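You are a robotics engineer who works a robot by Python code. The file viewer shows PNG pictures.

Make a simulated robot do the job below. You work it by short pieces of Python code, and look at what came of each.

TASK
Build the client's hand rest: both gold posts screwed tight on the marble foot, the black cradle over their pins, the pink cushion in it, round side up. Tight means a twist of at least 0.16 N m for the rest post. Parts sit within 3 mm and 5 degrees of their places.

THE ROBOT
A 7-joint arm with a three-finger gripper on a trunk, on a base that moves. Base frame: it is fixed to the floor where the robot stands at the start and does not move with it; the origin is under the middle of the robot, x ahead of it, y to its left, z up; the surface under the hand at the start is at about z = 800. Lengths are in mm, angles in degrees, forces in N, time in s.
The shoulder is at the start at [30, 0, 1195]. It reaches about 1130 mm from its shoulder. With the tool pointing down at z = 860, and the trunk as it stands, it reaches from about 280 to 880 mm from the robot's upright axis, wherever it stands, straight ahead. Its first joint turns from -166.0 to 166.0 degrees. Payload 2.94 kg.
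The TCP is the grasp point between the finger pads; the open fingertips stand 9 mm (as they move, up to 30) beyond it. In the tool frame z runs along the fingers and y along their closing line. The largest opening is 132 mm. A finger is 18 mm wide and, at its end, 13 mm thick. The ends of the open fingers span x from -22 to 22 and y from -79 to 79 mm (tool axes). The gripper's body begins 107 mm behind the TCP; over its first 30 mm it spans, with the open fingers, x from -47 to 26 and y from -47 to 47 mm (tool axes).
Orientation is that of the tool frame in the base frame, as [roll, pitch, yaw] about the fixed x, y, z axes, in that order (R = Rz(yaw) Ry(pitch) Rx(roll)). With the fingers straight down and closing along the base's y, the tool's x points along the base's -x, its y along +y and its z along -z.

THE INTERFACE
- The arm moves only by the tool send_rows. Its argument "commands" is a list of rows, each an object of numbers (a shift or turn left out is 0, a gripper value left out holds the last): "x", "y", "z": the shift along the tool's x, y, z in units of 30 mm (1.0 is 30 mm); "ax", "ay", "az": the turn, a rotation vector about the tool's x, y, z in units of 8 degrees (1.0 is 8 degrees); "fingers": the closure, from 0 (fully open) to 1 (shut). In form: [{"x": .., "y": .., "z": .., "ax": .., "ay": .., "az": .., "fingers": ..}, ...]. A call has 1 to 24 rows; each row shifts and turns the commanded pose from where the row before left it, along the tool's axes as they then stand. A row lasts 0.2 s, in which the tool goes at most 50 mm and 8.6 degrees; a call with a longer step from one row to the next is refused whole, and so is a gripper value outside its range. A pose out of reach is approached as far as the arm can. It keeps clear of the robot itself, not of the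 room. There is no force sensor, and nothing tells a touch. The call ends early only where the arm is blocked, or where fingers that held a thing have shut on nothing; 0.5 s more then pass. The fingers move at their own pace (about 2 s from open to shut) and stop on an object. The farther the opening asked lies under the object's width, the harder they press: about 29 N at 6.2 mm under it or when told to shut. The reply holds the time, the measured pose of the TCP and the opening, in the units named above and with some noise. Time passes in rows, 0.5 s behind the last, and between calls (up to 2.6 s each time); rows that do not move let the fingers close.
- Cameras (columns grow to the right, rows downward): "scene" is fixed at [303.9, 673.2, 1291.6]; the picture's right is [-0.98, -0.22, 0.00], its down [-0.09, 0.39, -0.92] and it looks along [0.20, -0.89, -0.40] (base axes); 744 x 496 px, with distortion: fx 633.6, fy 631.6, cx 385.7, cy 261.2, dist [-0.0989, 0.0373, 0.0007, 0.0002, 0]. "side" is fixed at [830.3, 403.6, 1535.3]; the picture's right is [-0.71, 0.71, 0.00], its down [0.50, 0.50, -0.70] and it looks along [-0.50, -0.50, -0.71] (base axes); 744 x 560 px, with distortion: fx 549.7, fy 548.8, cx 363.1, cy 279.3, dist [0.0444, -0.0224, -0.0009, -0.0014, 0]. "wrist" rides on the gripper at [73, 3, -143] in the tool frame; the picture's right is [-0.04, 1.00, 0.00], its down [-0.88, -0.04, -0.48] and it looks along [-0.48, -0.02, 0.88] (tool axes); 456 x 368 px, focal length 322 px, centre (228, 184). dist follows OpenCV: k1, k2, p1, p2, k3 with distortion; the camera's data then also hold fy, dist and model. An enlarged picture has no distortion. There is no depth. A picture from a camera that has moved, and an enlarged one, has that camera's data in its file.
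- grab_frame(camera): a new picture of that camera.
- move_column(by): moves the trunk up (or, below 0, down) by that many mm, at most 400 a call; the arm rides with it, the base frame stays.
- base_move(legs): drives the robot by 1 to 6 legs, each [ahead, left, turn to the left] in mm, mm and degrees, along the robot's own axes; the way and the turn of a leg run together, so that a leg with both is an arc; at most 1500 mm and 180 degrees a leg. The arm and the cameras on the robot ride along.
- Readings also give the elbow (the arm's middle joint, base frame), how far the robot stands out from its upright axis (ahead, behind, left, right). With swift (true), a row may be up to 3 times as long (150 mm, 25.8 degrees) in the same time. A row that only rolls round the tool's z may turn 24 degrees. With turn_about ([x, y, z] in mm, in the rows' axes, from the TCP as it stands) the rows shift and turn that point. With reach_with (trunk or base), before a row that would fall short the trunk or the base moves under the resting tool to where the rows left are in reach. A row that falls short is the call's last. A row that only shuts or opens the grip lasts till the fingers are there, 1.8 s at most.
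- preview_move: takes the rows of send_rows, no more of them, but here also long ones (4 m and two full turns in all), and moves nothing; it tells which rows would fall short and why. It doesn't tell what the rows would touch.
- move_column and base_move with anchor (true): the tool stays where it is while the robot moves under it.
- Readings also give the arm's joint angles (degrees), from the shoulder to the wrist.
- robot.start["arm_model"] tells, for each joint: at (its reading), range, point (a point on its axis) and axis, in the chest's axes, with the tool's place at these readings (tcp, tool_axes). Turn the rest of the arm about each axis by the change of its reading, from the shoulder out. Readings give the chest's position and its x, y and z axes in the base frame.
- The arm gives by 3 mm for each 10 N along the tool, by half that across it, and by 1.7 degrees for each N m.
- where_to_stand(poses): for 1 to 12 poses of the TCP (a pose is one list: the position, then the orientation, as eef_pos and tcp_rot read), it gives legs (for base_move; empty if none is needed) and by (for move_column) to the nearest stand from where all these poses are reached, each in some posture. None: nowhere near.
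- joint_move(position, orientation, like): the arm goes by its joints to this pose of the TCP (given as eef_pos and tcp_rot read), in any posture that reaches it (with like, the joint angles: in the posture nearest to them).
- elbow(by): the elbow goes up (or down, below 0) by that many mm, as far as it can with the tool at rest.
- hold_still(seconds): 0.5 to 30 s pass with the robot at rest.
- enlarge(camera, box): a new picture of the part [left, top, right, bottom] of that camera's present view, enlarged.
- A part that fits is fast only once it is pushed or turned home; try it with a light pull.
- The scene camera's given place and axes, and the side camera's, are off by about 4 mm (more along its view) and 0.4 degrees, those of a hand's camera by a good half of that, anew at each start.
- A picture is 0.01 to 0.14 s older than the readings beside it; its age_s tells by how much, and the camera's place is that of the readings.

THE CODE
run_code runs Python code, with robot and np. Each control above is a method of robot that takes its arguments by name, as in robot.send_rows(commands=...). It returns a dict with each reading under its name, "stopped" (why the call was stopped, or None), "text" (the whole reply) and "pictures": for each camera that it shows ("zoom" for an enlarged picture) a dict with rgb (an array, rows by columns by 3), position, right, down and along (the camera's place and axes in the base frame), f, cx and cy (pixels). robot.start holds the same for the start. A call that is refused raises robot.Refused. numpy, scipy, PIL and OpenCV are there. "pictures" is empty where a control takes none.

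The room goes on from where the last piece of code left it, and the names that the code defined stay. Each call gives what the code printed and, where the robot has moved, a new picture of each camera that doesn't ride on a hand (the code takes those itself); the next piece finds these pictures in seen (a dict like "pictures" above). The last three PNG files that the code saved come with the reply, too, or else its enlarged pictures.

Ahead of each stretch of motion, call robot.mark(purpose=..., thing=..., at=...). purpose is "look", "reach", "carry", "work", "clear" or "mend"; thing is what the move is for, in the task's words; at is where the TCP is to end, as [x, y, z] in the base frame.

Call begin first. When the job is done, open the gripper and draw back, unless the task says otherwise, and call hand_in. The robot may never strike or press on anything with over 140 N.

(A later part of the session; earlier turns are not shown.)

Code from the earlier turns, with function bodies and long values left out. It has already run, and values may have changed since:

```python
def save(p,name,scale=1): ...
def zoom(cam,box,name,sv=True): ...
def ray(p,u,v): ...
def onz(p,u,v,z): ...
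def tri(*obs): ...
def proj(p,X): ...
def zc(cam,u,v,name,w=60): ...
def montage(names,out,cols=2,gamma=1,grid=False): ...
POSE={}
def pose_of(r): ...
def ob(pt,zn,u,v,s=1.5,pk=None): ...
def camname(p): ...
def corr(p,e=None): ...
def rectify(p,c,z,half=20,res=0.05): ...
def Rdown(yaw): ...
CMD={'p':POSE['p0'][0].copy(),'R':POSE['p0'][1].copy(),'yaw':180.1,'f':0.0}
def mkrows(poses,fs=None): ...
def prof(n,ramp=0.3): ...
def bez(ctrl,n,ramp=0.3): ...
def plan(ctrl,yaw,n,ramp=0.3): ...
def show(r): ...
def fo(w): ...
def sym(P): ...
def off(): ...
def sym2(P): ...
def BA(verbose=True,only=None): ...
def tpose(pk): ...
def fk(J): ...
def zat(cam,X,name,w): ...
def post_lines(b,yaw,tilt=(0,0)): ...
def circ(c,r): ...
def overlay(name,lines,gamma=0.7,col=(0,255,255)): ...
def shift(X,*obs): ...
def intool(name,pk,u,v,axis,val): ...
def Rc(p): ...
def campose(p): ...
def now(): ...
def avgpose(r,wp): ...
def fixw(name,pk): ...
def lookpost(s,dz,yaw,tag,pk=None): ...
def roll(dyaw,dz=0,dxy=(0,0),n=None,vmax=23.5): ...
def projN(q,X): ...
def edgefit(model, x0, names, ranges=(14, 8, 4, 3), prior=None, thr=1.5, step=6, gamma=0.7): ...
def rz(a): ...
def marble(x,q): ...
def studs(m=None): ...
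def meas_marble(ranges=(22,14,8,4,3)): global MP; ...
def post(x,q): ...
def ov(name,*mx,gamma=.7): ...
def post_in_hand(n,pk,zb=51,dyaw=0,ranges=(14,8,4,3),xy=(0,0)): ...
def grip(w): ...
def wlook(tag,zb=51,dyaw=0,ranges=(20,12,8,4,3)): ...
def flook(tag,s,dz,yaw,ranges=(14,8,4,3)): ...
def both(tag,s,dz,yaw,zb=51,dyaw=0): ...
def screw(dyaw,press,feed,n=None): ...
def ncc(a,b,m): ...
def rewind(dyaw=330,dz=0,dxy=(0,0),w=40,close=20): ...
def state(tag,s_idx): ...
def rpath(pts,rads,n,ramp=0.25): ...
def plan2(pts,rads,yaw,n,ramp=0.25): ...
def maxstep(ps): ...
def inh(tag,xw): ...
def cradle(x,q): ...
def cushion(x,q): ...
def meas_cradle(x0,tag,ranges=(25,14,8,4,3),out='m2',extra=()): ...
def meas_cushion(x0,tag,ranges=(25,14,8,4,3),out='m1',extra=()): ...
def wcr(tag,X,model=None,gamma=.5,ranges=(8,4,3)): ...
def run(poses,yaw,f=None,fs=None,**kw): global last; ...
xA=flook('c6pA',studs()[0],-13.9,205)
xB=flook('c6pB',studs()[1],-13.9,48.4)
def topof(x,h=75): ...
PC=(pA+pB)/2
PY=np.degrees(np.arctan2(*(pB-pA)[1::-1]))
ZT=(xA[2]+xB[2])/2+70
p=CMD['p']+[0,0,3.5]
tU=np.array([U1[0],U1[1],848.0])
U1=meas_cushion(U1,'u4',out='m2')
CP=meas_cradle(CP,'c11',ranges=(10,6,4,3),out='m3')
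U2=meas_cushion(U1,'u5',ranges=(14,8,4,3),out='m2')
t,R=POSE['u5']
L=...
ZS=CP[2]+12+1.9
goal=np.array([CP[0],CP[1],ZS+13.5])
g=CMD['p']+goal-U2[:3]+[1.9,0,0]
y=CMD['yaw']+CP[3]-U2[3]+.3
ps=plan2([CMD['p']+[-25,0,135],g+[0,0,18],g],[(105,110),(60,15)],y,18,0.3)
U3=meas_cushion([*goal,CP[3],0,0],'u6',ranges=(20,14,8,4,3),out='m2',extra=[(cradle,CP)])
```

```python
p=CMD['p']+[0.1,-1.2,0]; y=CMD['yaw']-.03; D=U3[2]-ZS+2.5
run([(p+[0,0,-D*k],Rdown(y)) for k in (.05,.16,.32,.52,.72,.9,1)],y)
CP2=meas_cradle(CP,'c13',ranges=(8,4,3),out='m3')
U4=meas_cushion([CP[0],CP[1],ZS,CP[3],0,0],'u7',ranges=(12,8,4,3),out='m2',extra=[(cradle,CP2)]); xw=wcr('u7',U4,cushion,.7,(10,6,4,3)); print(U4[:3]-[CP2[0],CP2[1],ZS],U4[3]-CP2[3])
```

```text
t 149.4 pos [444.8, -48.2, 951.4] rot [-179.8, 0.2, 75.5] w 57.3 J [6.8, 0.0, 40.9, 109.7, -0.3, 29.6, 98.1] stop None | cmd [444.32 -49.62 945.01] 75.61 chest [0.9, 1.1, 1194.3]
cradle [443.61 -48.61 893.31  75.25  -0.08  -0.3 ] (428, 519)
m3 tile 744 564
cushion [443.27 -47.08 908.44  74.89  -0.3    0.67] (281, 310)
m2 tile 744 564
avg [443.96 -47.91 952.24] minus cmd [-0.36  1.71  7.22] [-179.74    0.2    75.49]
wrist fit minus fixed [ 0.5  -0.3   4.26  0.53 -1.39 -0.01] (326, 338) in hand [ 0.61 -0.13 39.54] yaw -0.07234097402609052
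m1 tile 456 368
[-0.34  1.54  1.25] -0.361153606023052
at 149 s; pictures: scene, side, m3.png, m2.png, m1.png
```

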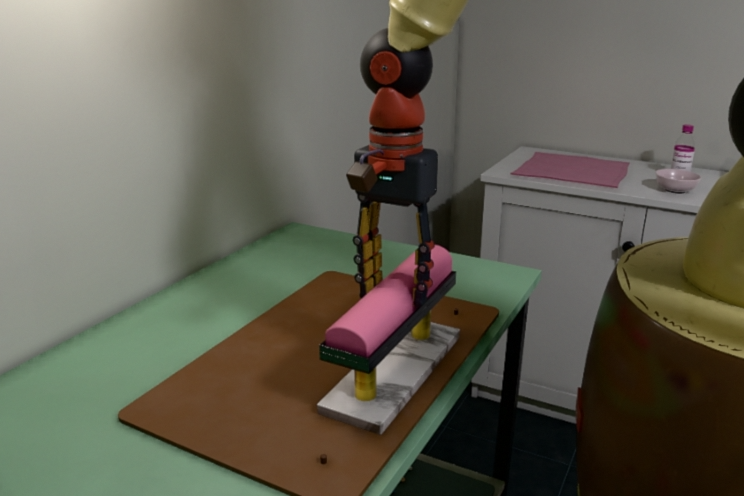

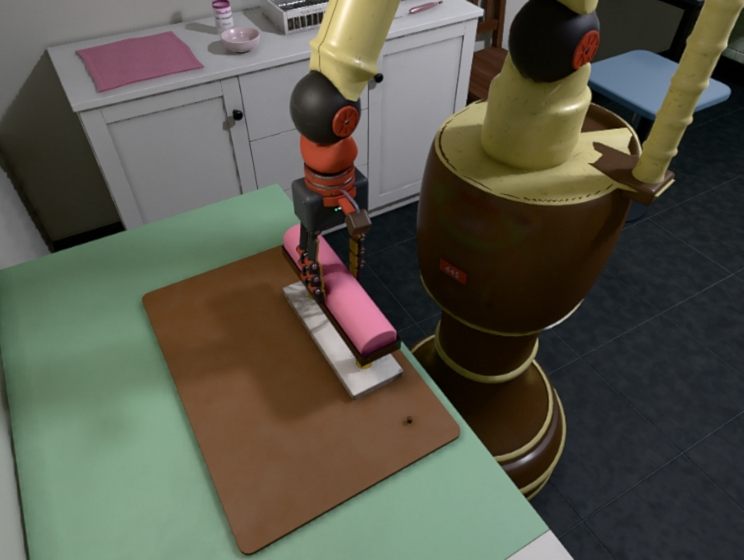

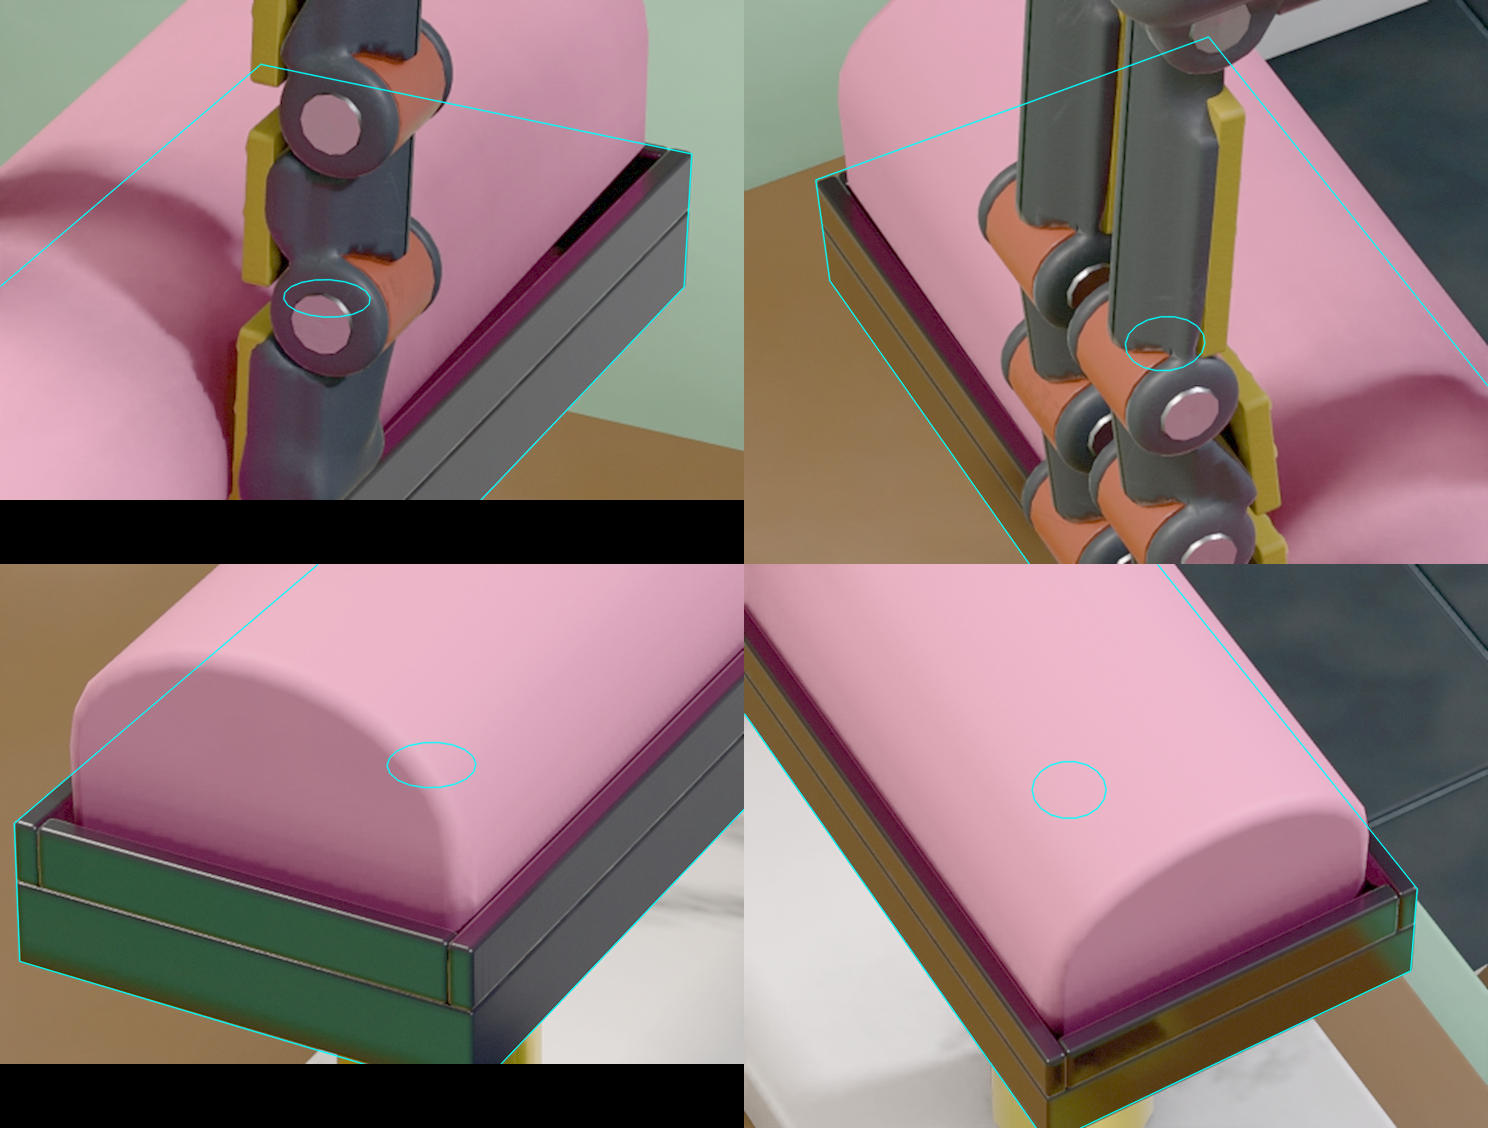

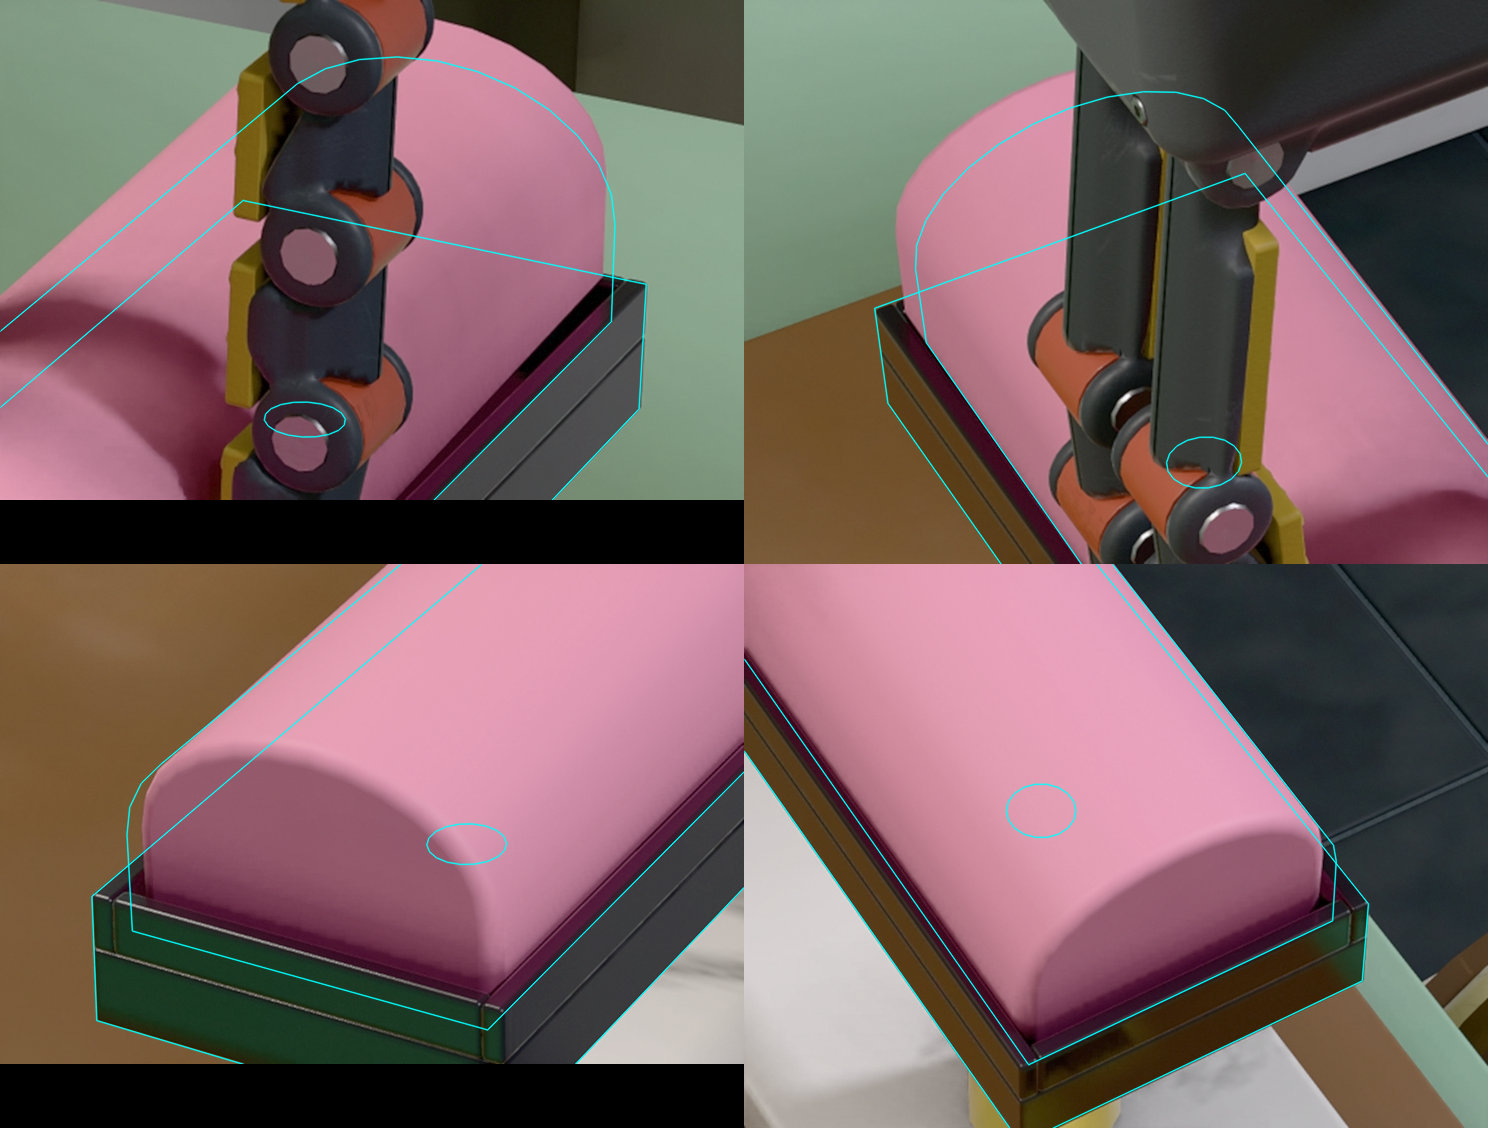

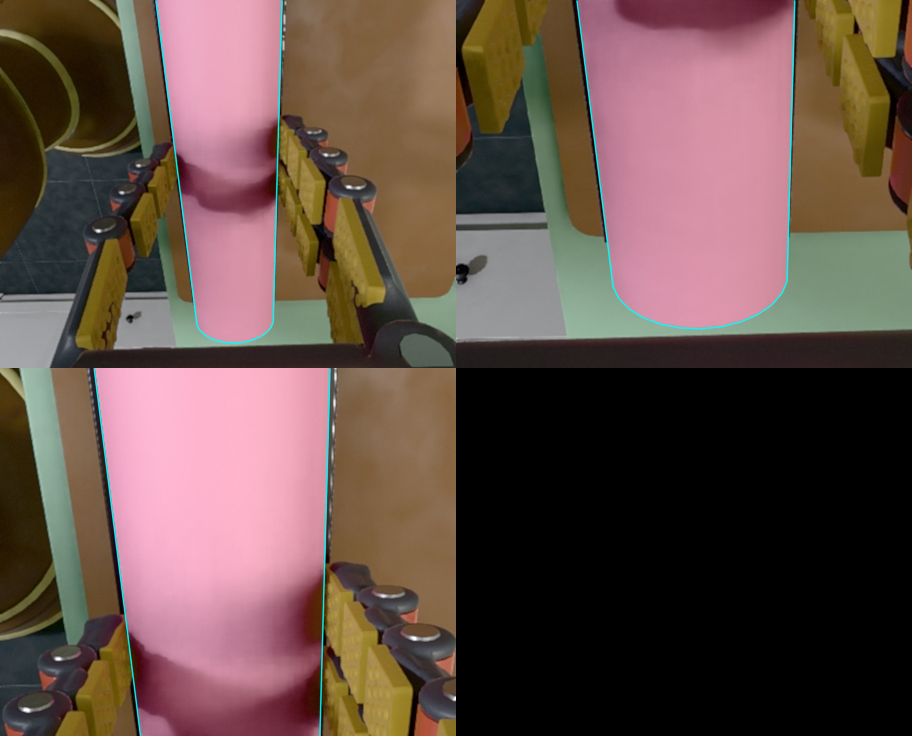

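```python
def cushion_top(x,q):
    s,v=cushion(x,q); v=v&(s[:,:,2].min(1)>x[2]+8); return s,v
u=rz(CP[3])[:,0]; ax=np.cross([0,0,1],u)*1.9
N=['u7'+k for k in('A_sc','A_sd','B_sc','B_sd')]
U4,n=edgefit(cushion_top,[443.8,-48.3,912,75.35,ax[0],ax[1]],N,ranges=(14,8,4,3),prior=[5,5,3,3,1,1]); print(U4,n,rz(CP2[3]).T@(U4[:3]-CP2[:3]))
Uh,n=edgefit(cushion_top,U3,['u6'+k for k in('A_sc','A_sd','B_sc','B_sd')],ranges=(8,4,3),prior=[5,5,3,3,1,1]); print(Uh,n,rz(CP2[3]).T@(Uh[:3]-CP2[:3]))
v=rz(CP[3])[:,1]; c=CP2[:3]+[0,0,21]
zat('scene',c-130*u+28*v,'eA_sc',24); zat('side',c-130*u-28*v,'eA_sd',24); zat('scene',c+130*u+22*v,'eB_sc',36); zat('side',c+130*u+22*v,'eB_sd',28)
montage(['eA_sc','eA_sd','eB_sc','eB_sd'],'m1',gamma=.55)
montage([ov(k,(cushion,U4)) for k in N],'m2')
```

```text
[443.89 -49.54 911.5   75.42  -1.97   0.17] (278, 301) [-0.83 -0.51 18.19]
[443.42 -47.7  920.49  75.32  -0.43  -2.17] (287, 303) [ 0.83  0.41 27.17]
m1 tile 744 564
m2 tile 744 564
at 149 s; pictures: m1.png, m2.png
```

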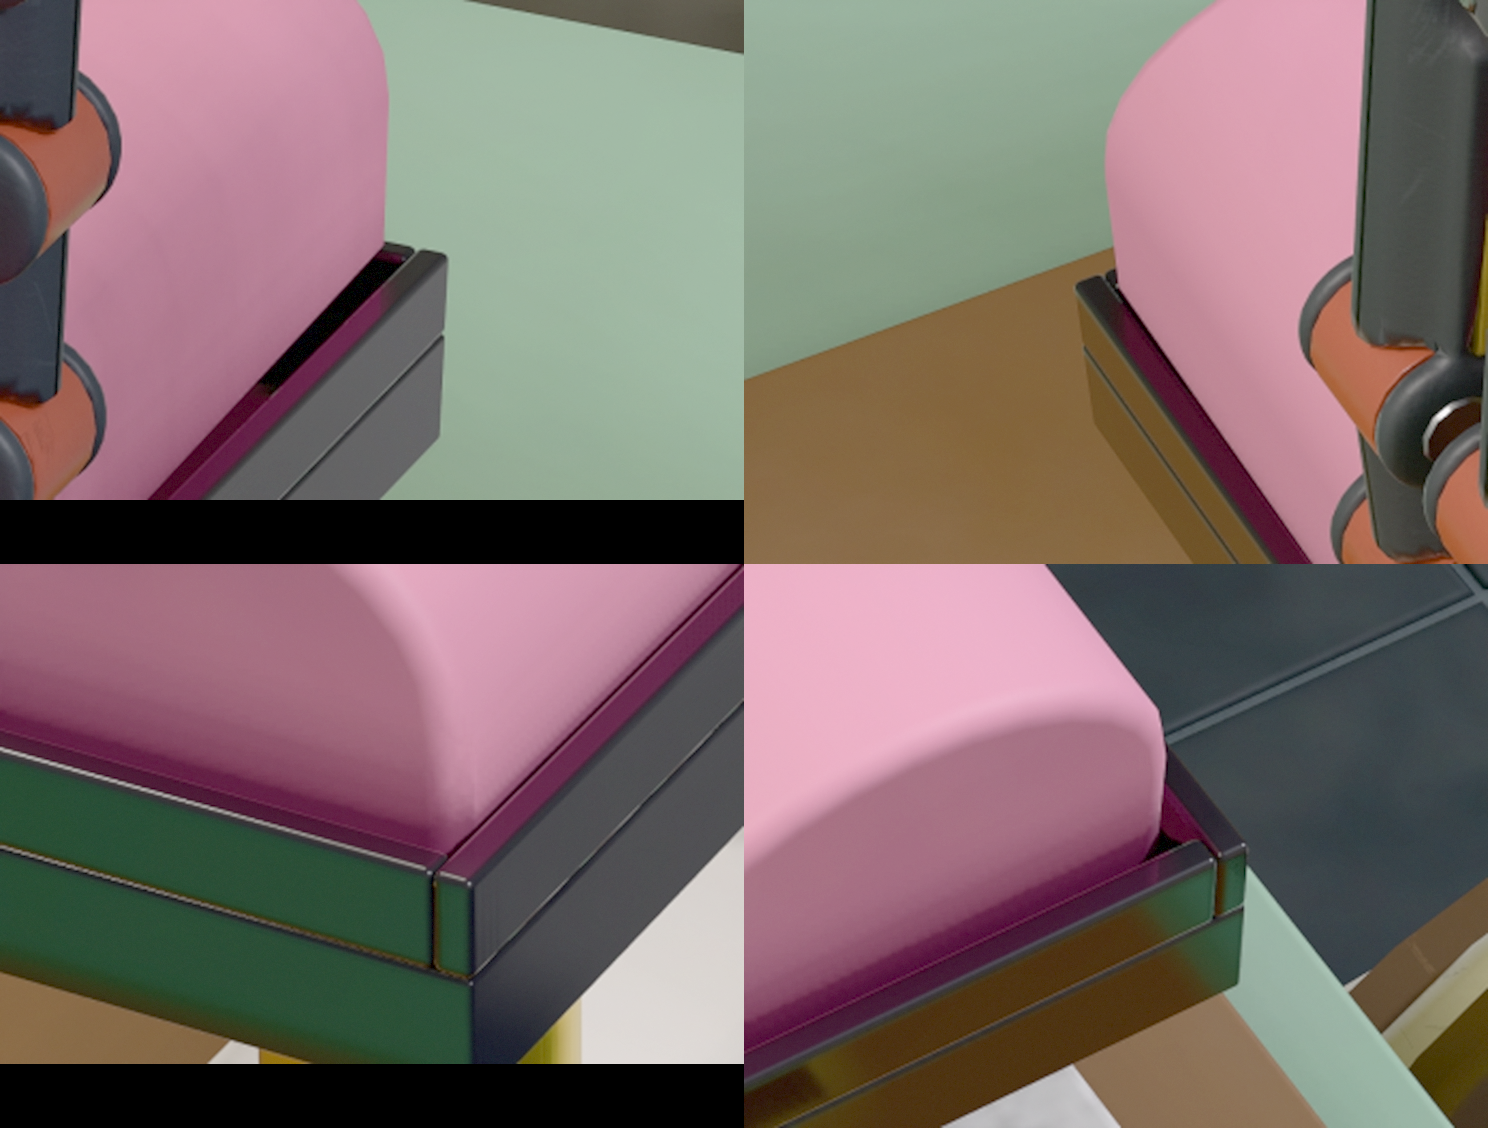

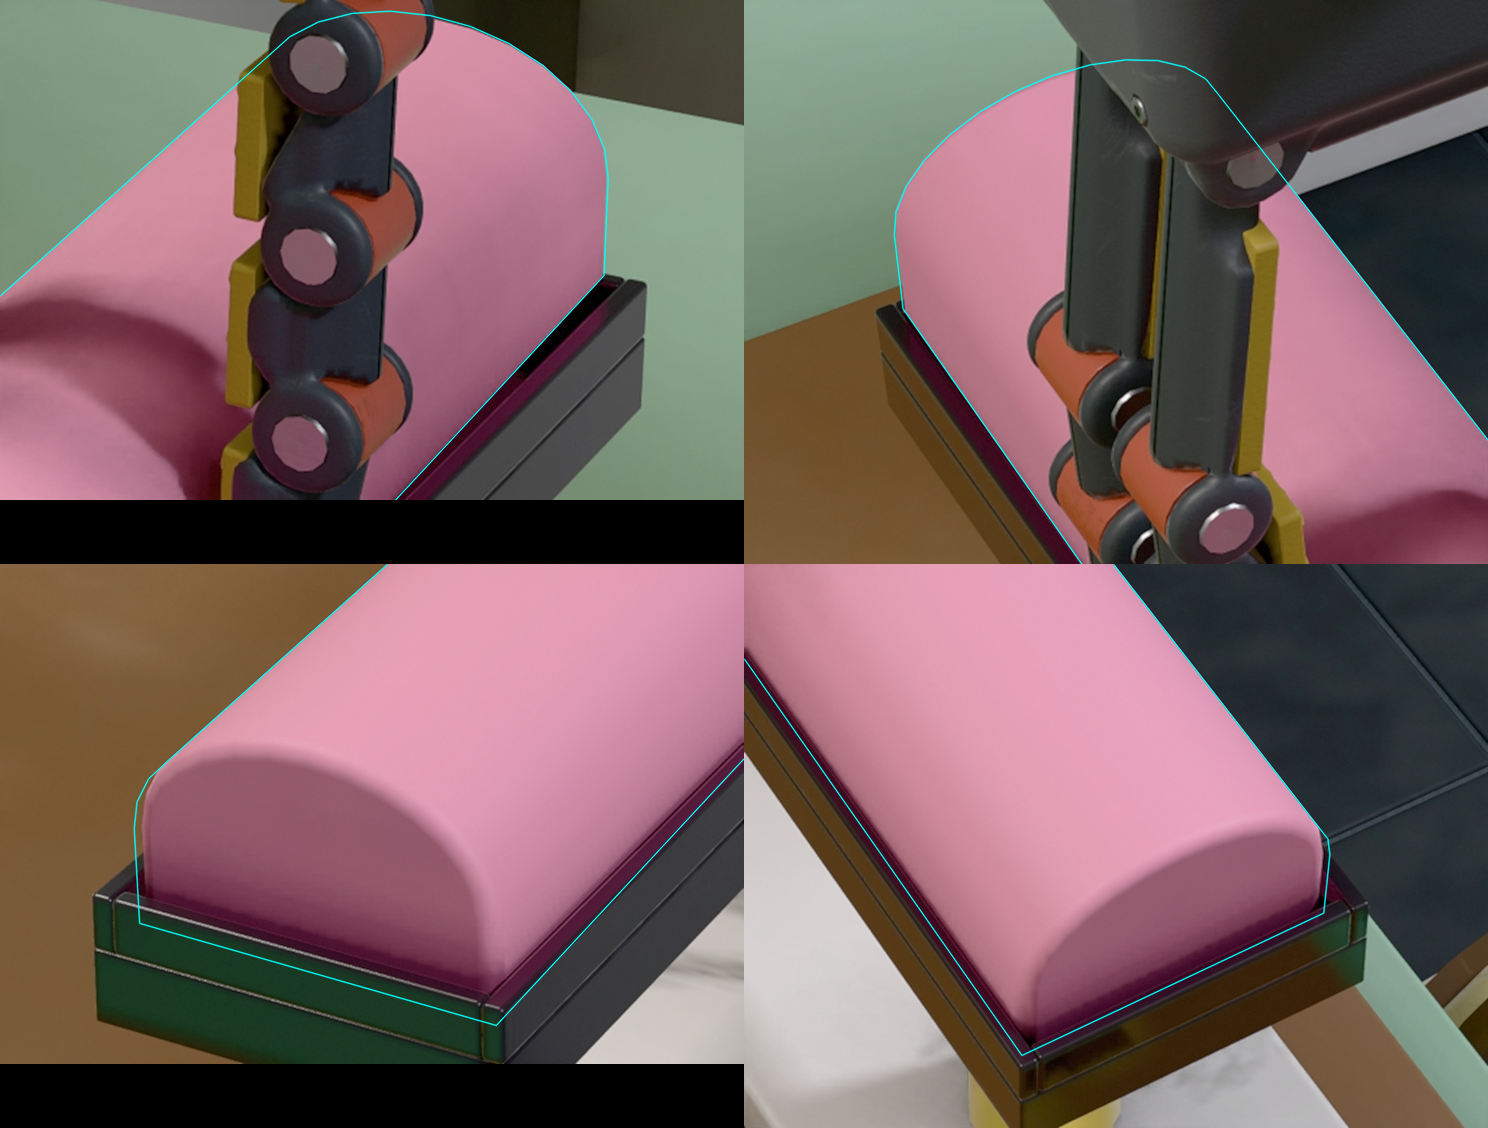

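```python
robot.mark(purpose='mend',thing='pink cushion',at=[443.6,-47.5,947.5])
y=CMD['yaw']-.15; p0=CMD['p'].copy()
run([(p0+[0,0,3.5],CMD['R']),(p0+[0,0.4,7],CMD['R']),(p0+[-.3,1.8,7.5],Rdown(y))],y)
def mtop(tag,x0,ranges=(14,8,4,3)):
    u=rz(x0[3])[:,0]; c=np.array(x0[:3])+[0,0,15]
    zat('scene',c-110*u,tag+'A_sc',75); zat('side',c-110*u,tag+'A_sd',70); zat('scene',c+110*u,tag+'B_sc',90); zat('side',c+110*u,tag+'B_sd',85)
    N=[tag+k for k in('A_sc','A_sd','B_sc','B_sd')]
    x,n=edgefit(cushion_top,x0,N,ranges=ranges,prior=[5,5,3,3,.3,.15]); C=meas_cradle(CP,tag+'c',ranges=(8,4,3),out='m3')
    print('cushion',x,n,'in cradle',rz(C[3]).T@(x[:3]-C[:3]),x[3]-C[3])
    montage([ov(k,(cushion_top,x)) for k in N],'m2'); return x,C
U5,C5=mtop('u8',U4)
```

```text
t 150.4 pos [445.4, -44.7, 952.7] rot [-179.9, 0.0, 75.4] w 57.3 J [6.7, -0.5, 40.9, 110.1, 0.3, 29.4, 97.7] stop None | cmd [444.02 -47.82 952.51] 75.46 chest [3.8, 0.4, 1193.7]
cradle [443.59 -48.62 893.34  75.26  -0.08  -0.28] (440, 512)
m3 tile 744 564
cushion [444.5  -47.35 912.09  75.33  -1.65   0.12] (284, 309) in cradle [ 1.46 -0.55 18.74] 0.06824164715770564
m2 tile 744 564
at 150 s; pictures: scene, side, m3.png, m2.png
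```

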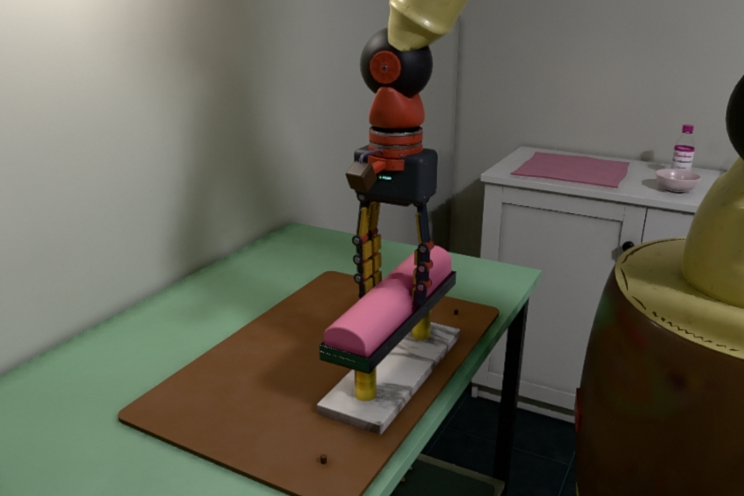

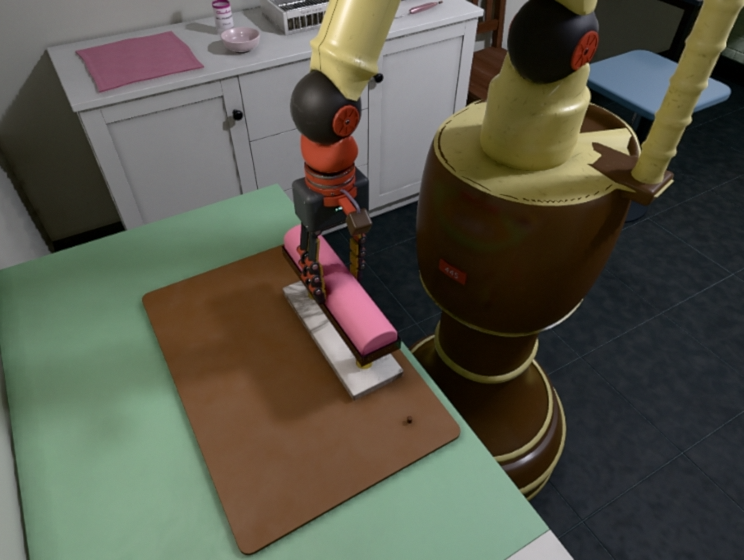

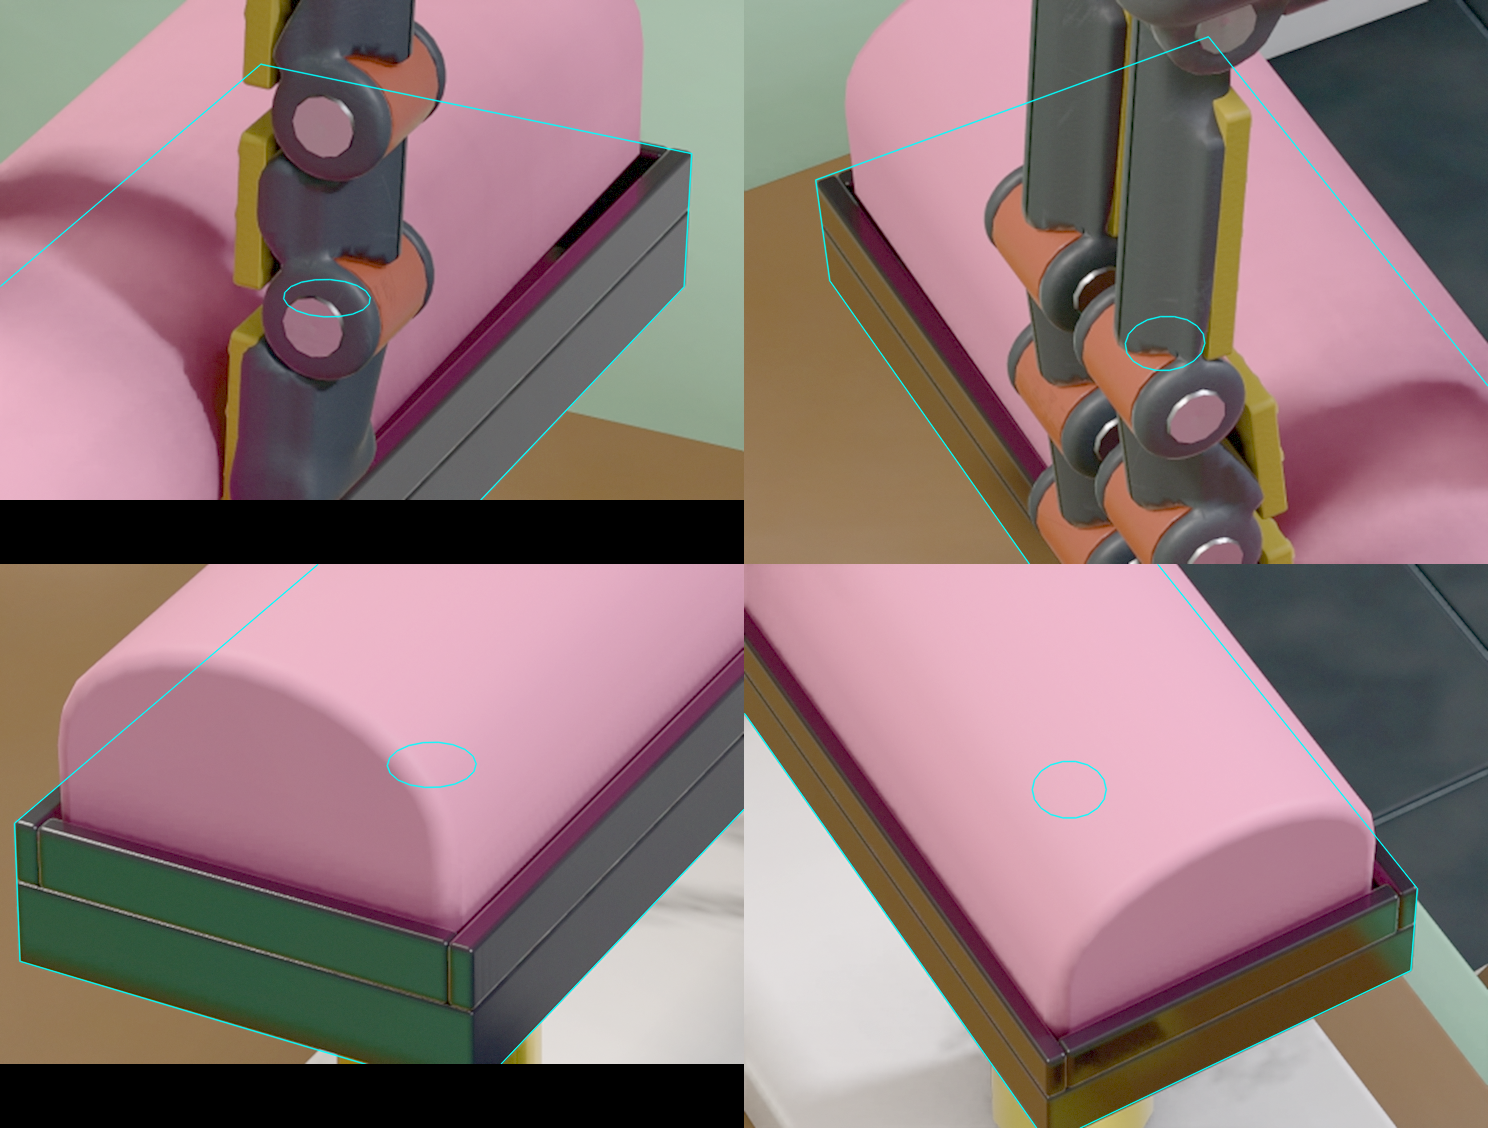

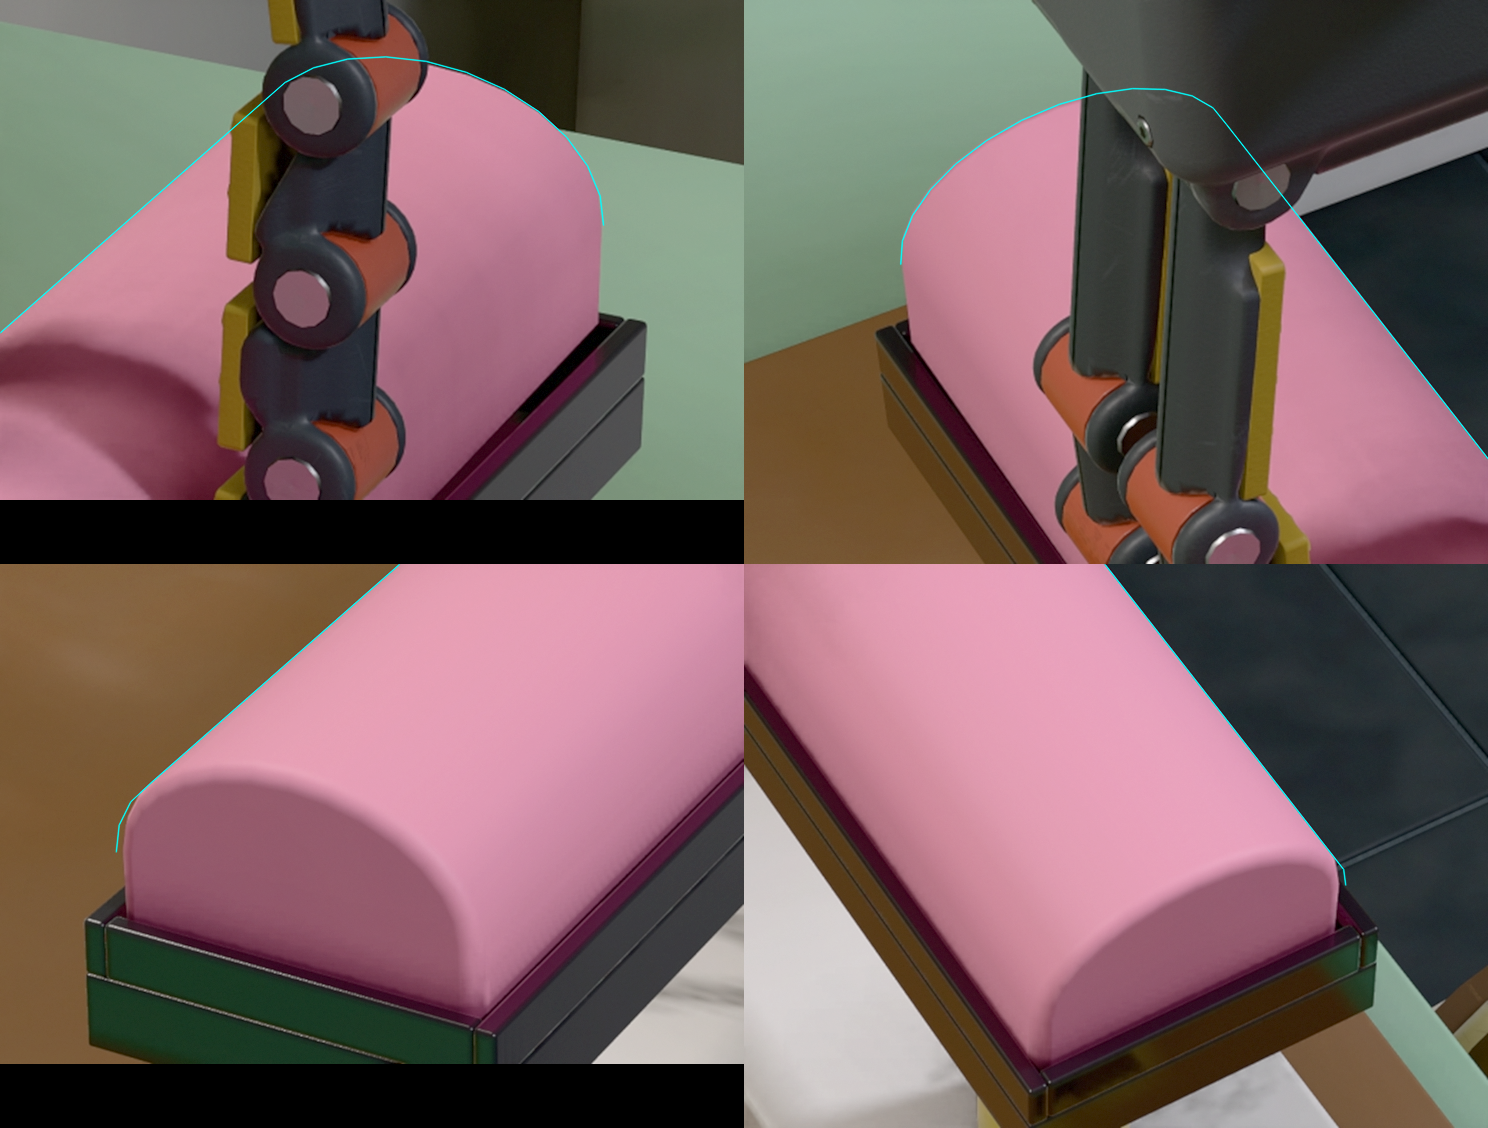

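```python
robot.mark(purpose='work',thing='pink cushion',at=[443.6,-47.5,947.5])
p=CMD['p']+[-.45,-.1,0]
run([(p+[0,0,-dz],CMD['R']) for dz in (1.2,3,5,7,8.2)],CMD['yaw'])
U6,C6=mtop('u9',[444,-47.7,907.3,75.3,0,0]); xw=wcr('u9',U6,cushion,.7,(10,6,4,3))
```

```text
t 151.6 pos [444.8, -48.2, 946.4] rot [-179.9, -0.5, 75.4] w 57.3 J [7.1, 0.0, 41.3, 109.9, 1.3, 28.6, 96.4] stop None | cmd [443.57 -47.92 944.31] 75.46 chest [3.4, 0.1, 1193.9]
cradle [443.55 -48.62 893.31  75.26  -0.07  -0.28] (444, 527)
m3 tile 744 564
cushion [444.23 -47.61 907.14  75.34  -0.01  -0.05] (267, 301) in cradle [ 1.15 -0.4  13.83] 0.0792459266953216
m2 tile 744 564
avg [444.36 -47.63 947.26] minus cmd [0.79 0.29 2.95] [-179.91   -0.56   75.41]
wrist fit minus fixed [ 0.53  2.03  0.84  0.01 -0.06  0.  ] (328, 337) in hand [ 1.71 -0.08 39.3 ] yaw -0.06019363405428635
m1 tile 456 368
at 152 s; pictures: scene, side, m3.png, m2.png, m1.png
```

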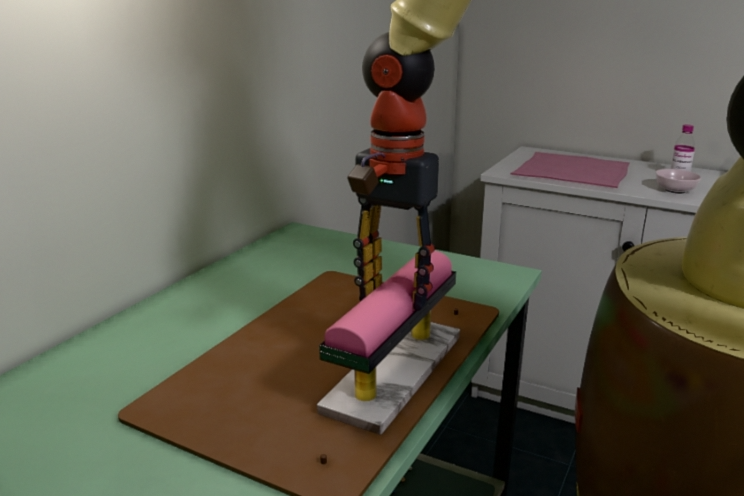

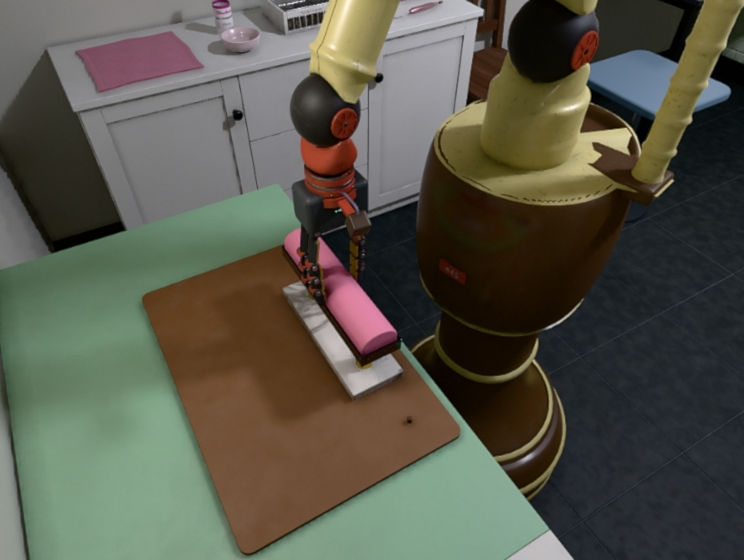

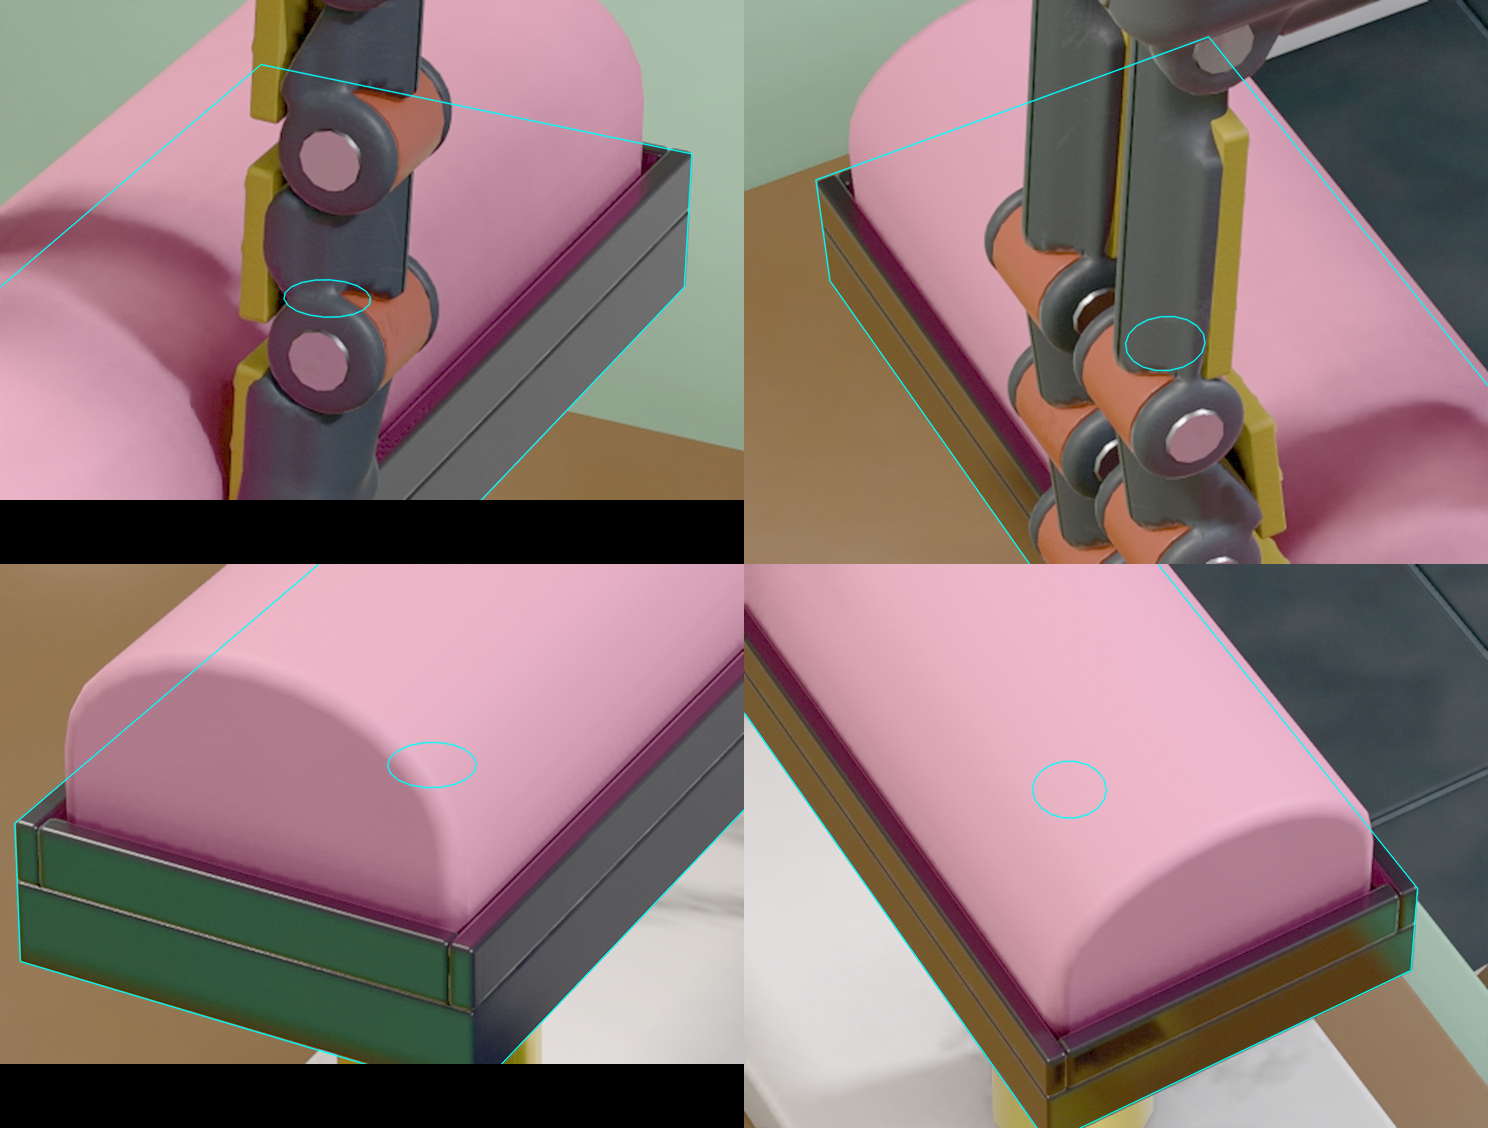

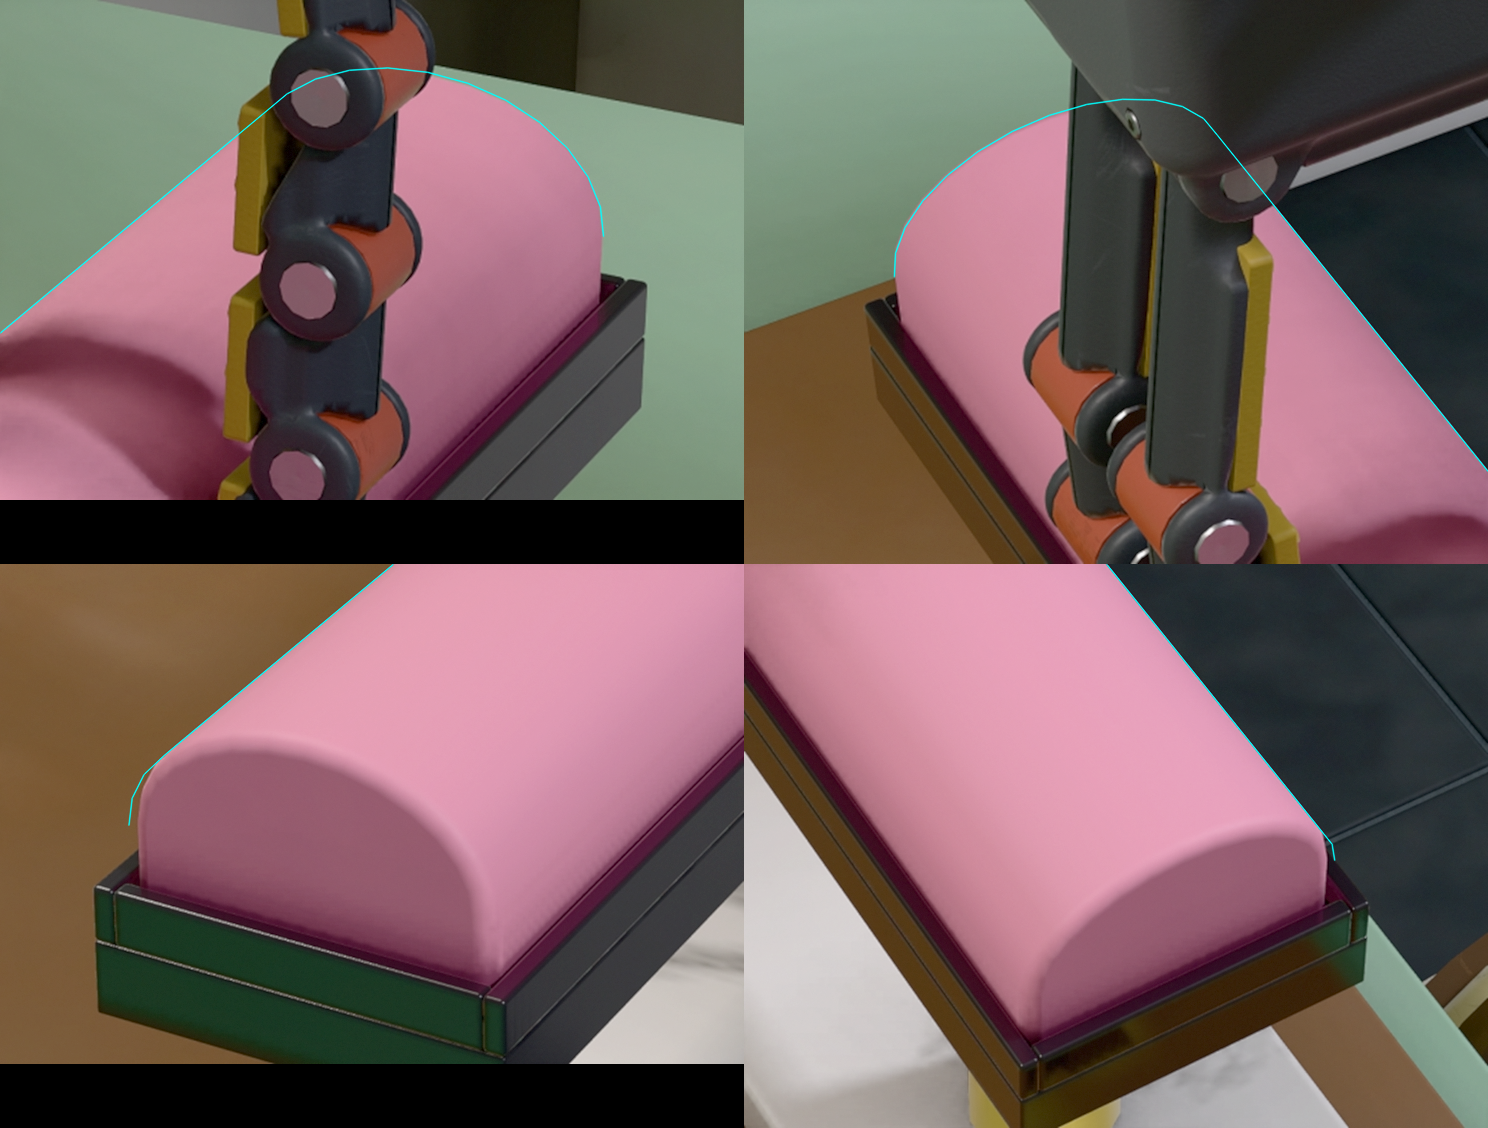

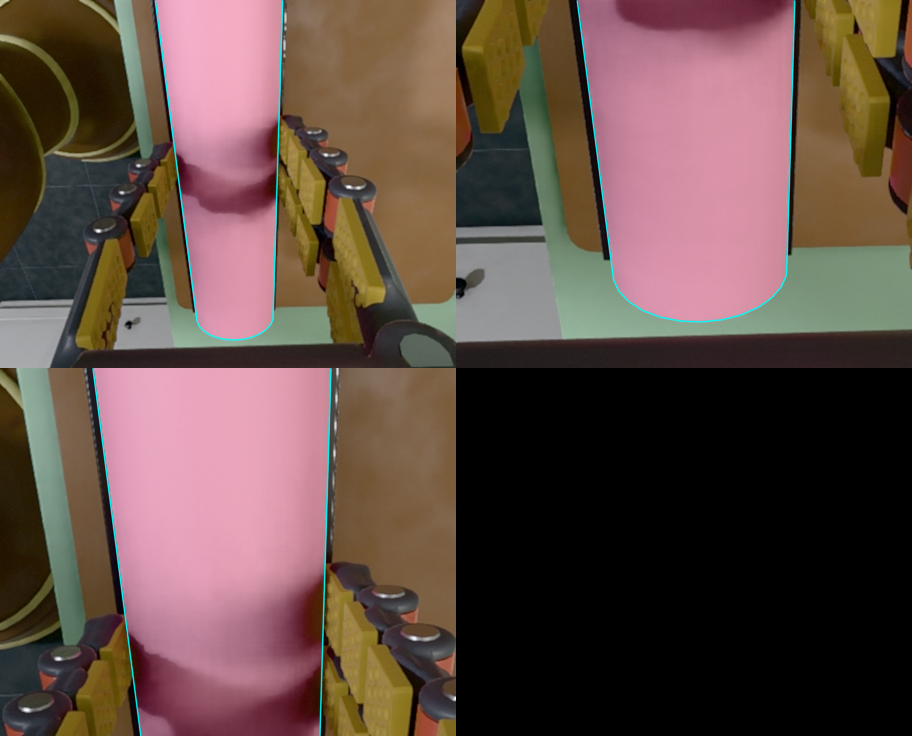

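```python
robot.mark(purpose='clear',thing='pink cushion',at=[443.6,-48,1070])
p=CMD['p']+[0,0,2.8]
run([(p,CMD['R'])]*2,CMD['yaw'],fs=[None,fo(80)])
ps=plan([[*CMD['p'][:2],1070]],CMD['yaw'],8,0.35); run(ps,CMD['yaw'],f=0.0)
U7,C7=mtop('u10',U6); meas_marble((8,4,3))
print('cradle vs posts',C7[:3]-[PC[0],PC[1],ZT],C7[3]-PY)
def post_low(x,q):
    s,v=post(x,q); v=v.copy(); v[12:]=False; return s,v
for k,x0 in (('A',xA),('B',xB)):
    zat('scene',x0[:3]+[0,0,5],'f'+k,48); x,n=edgefit(post_low,x0,['f'+k],ranges=(6,4,3),prior=[1,.01,1,10,.01,.01]); print(k,x-x0,n)
zoom('scene',[280,235,500,440],'final')
```

```text
t 152.7 pos [442.9, -47.4, 946.3] rot [180.0, 0.0, 75.5] w 79.5 J [6.6, -0.3, 41.4, 110.3, 0.2, 28.3, 97.8] stop None | cmd [443.57 -47.92 947.11] 75.46 chest [3.7, 1.4, 1193.9]
t 154.7 pos [444.5, -48.1, 1069.5] rot [180.0, 0.1, 75.6] w 131.9 J [6.7, -9.0, 32.6, 111.6, -0.1, 44.5, 97.9] stop None | cmd [ 443.57  -47.92 1070.  ] 75.46 chest [3.0, -0.6, 1194.0]
cradle [443.58 -48.59 893.33  75.26  -0.07  -0.28] (409, 477)
m3 tile 744 564
cushion [443.65 -46.54 907.1   75.31   0.03  -0.04] (303, 354) in cradle [ 2.    0.45 13.77] 0.05235253206660673
m2 tile 744 564
marble [ 0.88 -0.96  0.43] (265, 389) (array([ 421.45, -130.9 ,  836.92]), array([464.71,  33.51, 836.92]))
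cradle vs posts [0.63 0.02 0.22] 0.031384952395171695
A [ 0.04  0.    0.02  0.95  0.   -0.  ] (58, 58)
B [0.08 0.   0.04 0.41 0.   0.  ] (68, 71)
at 155 s; pictures: scene, side, m3.png, m2.png, final.png
```

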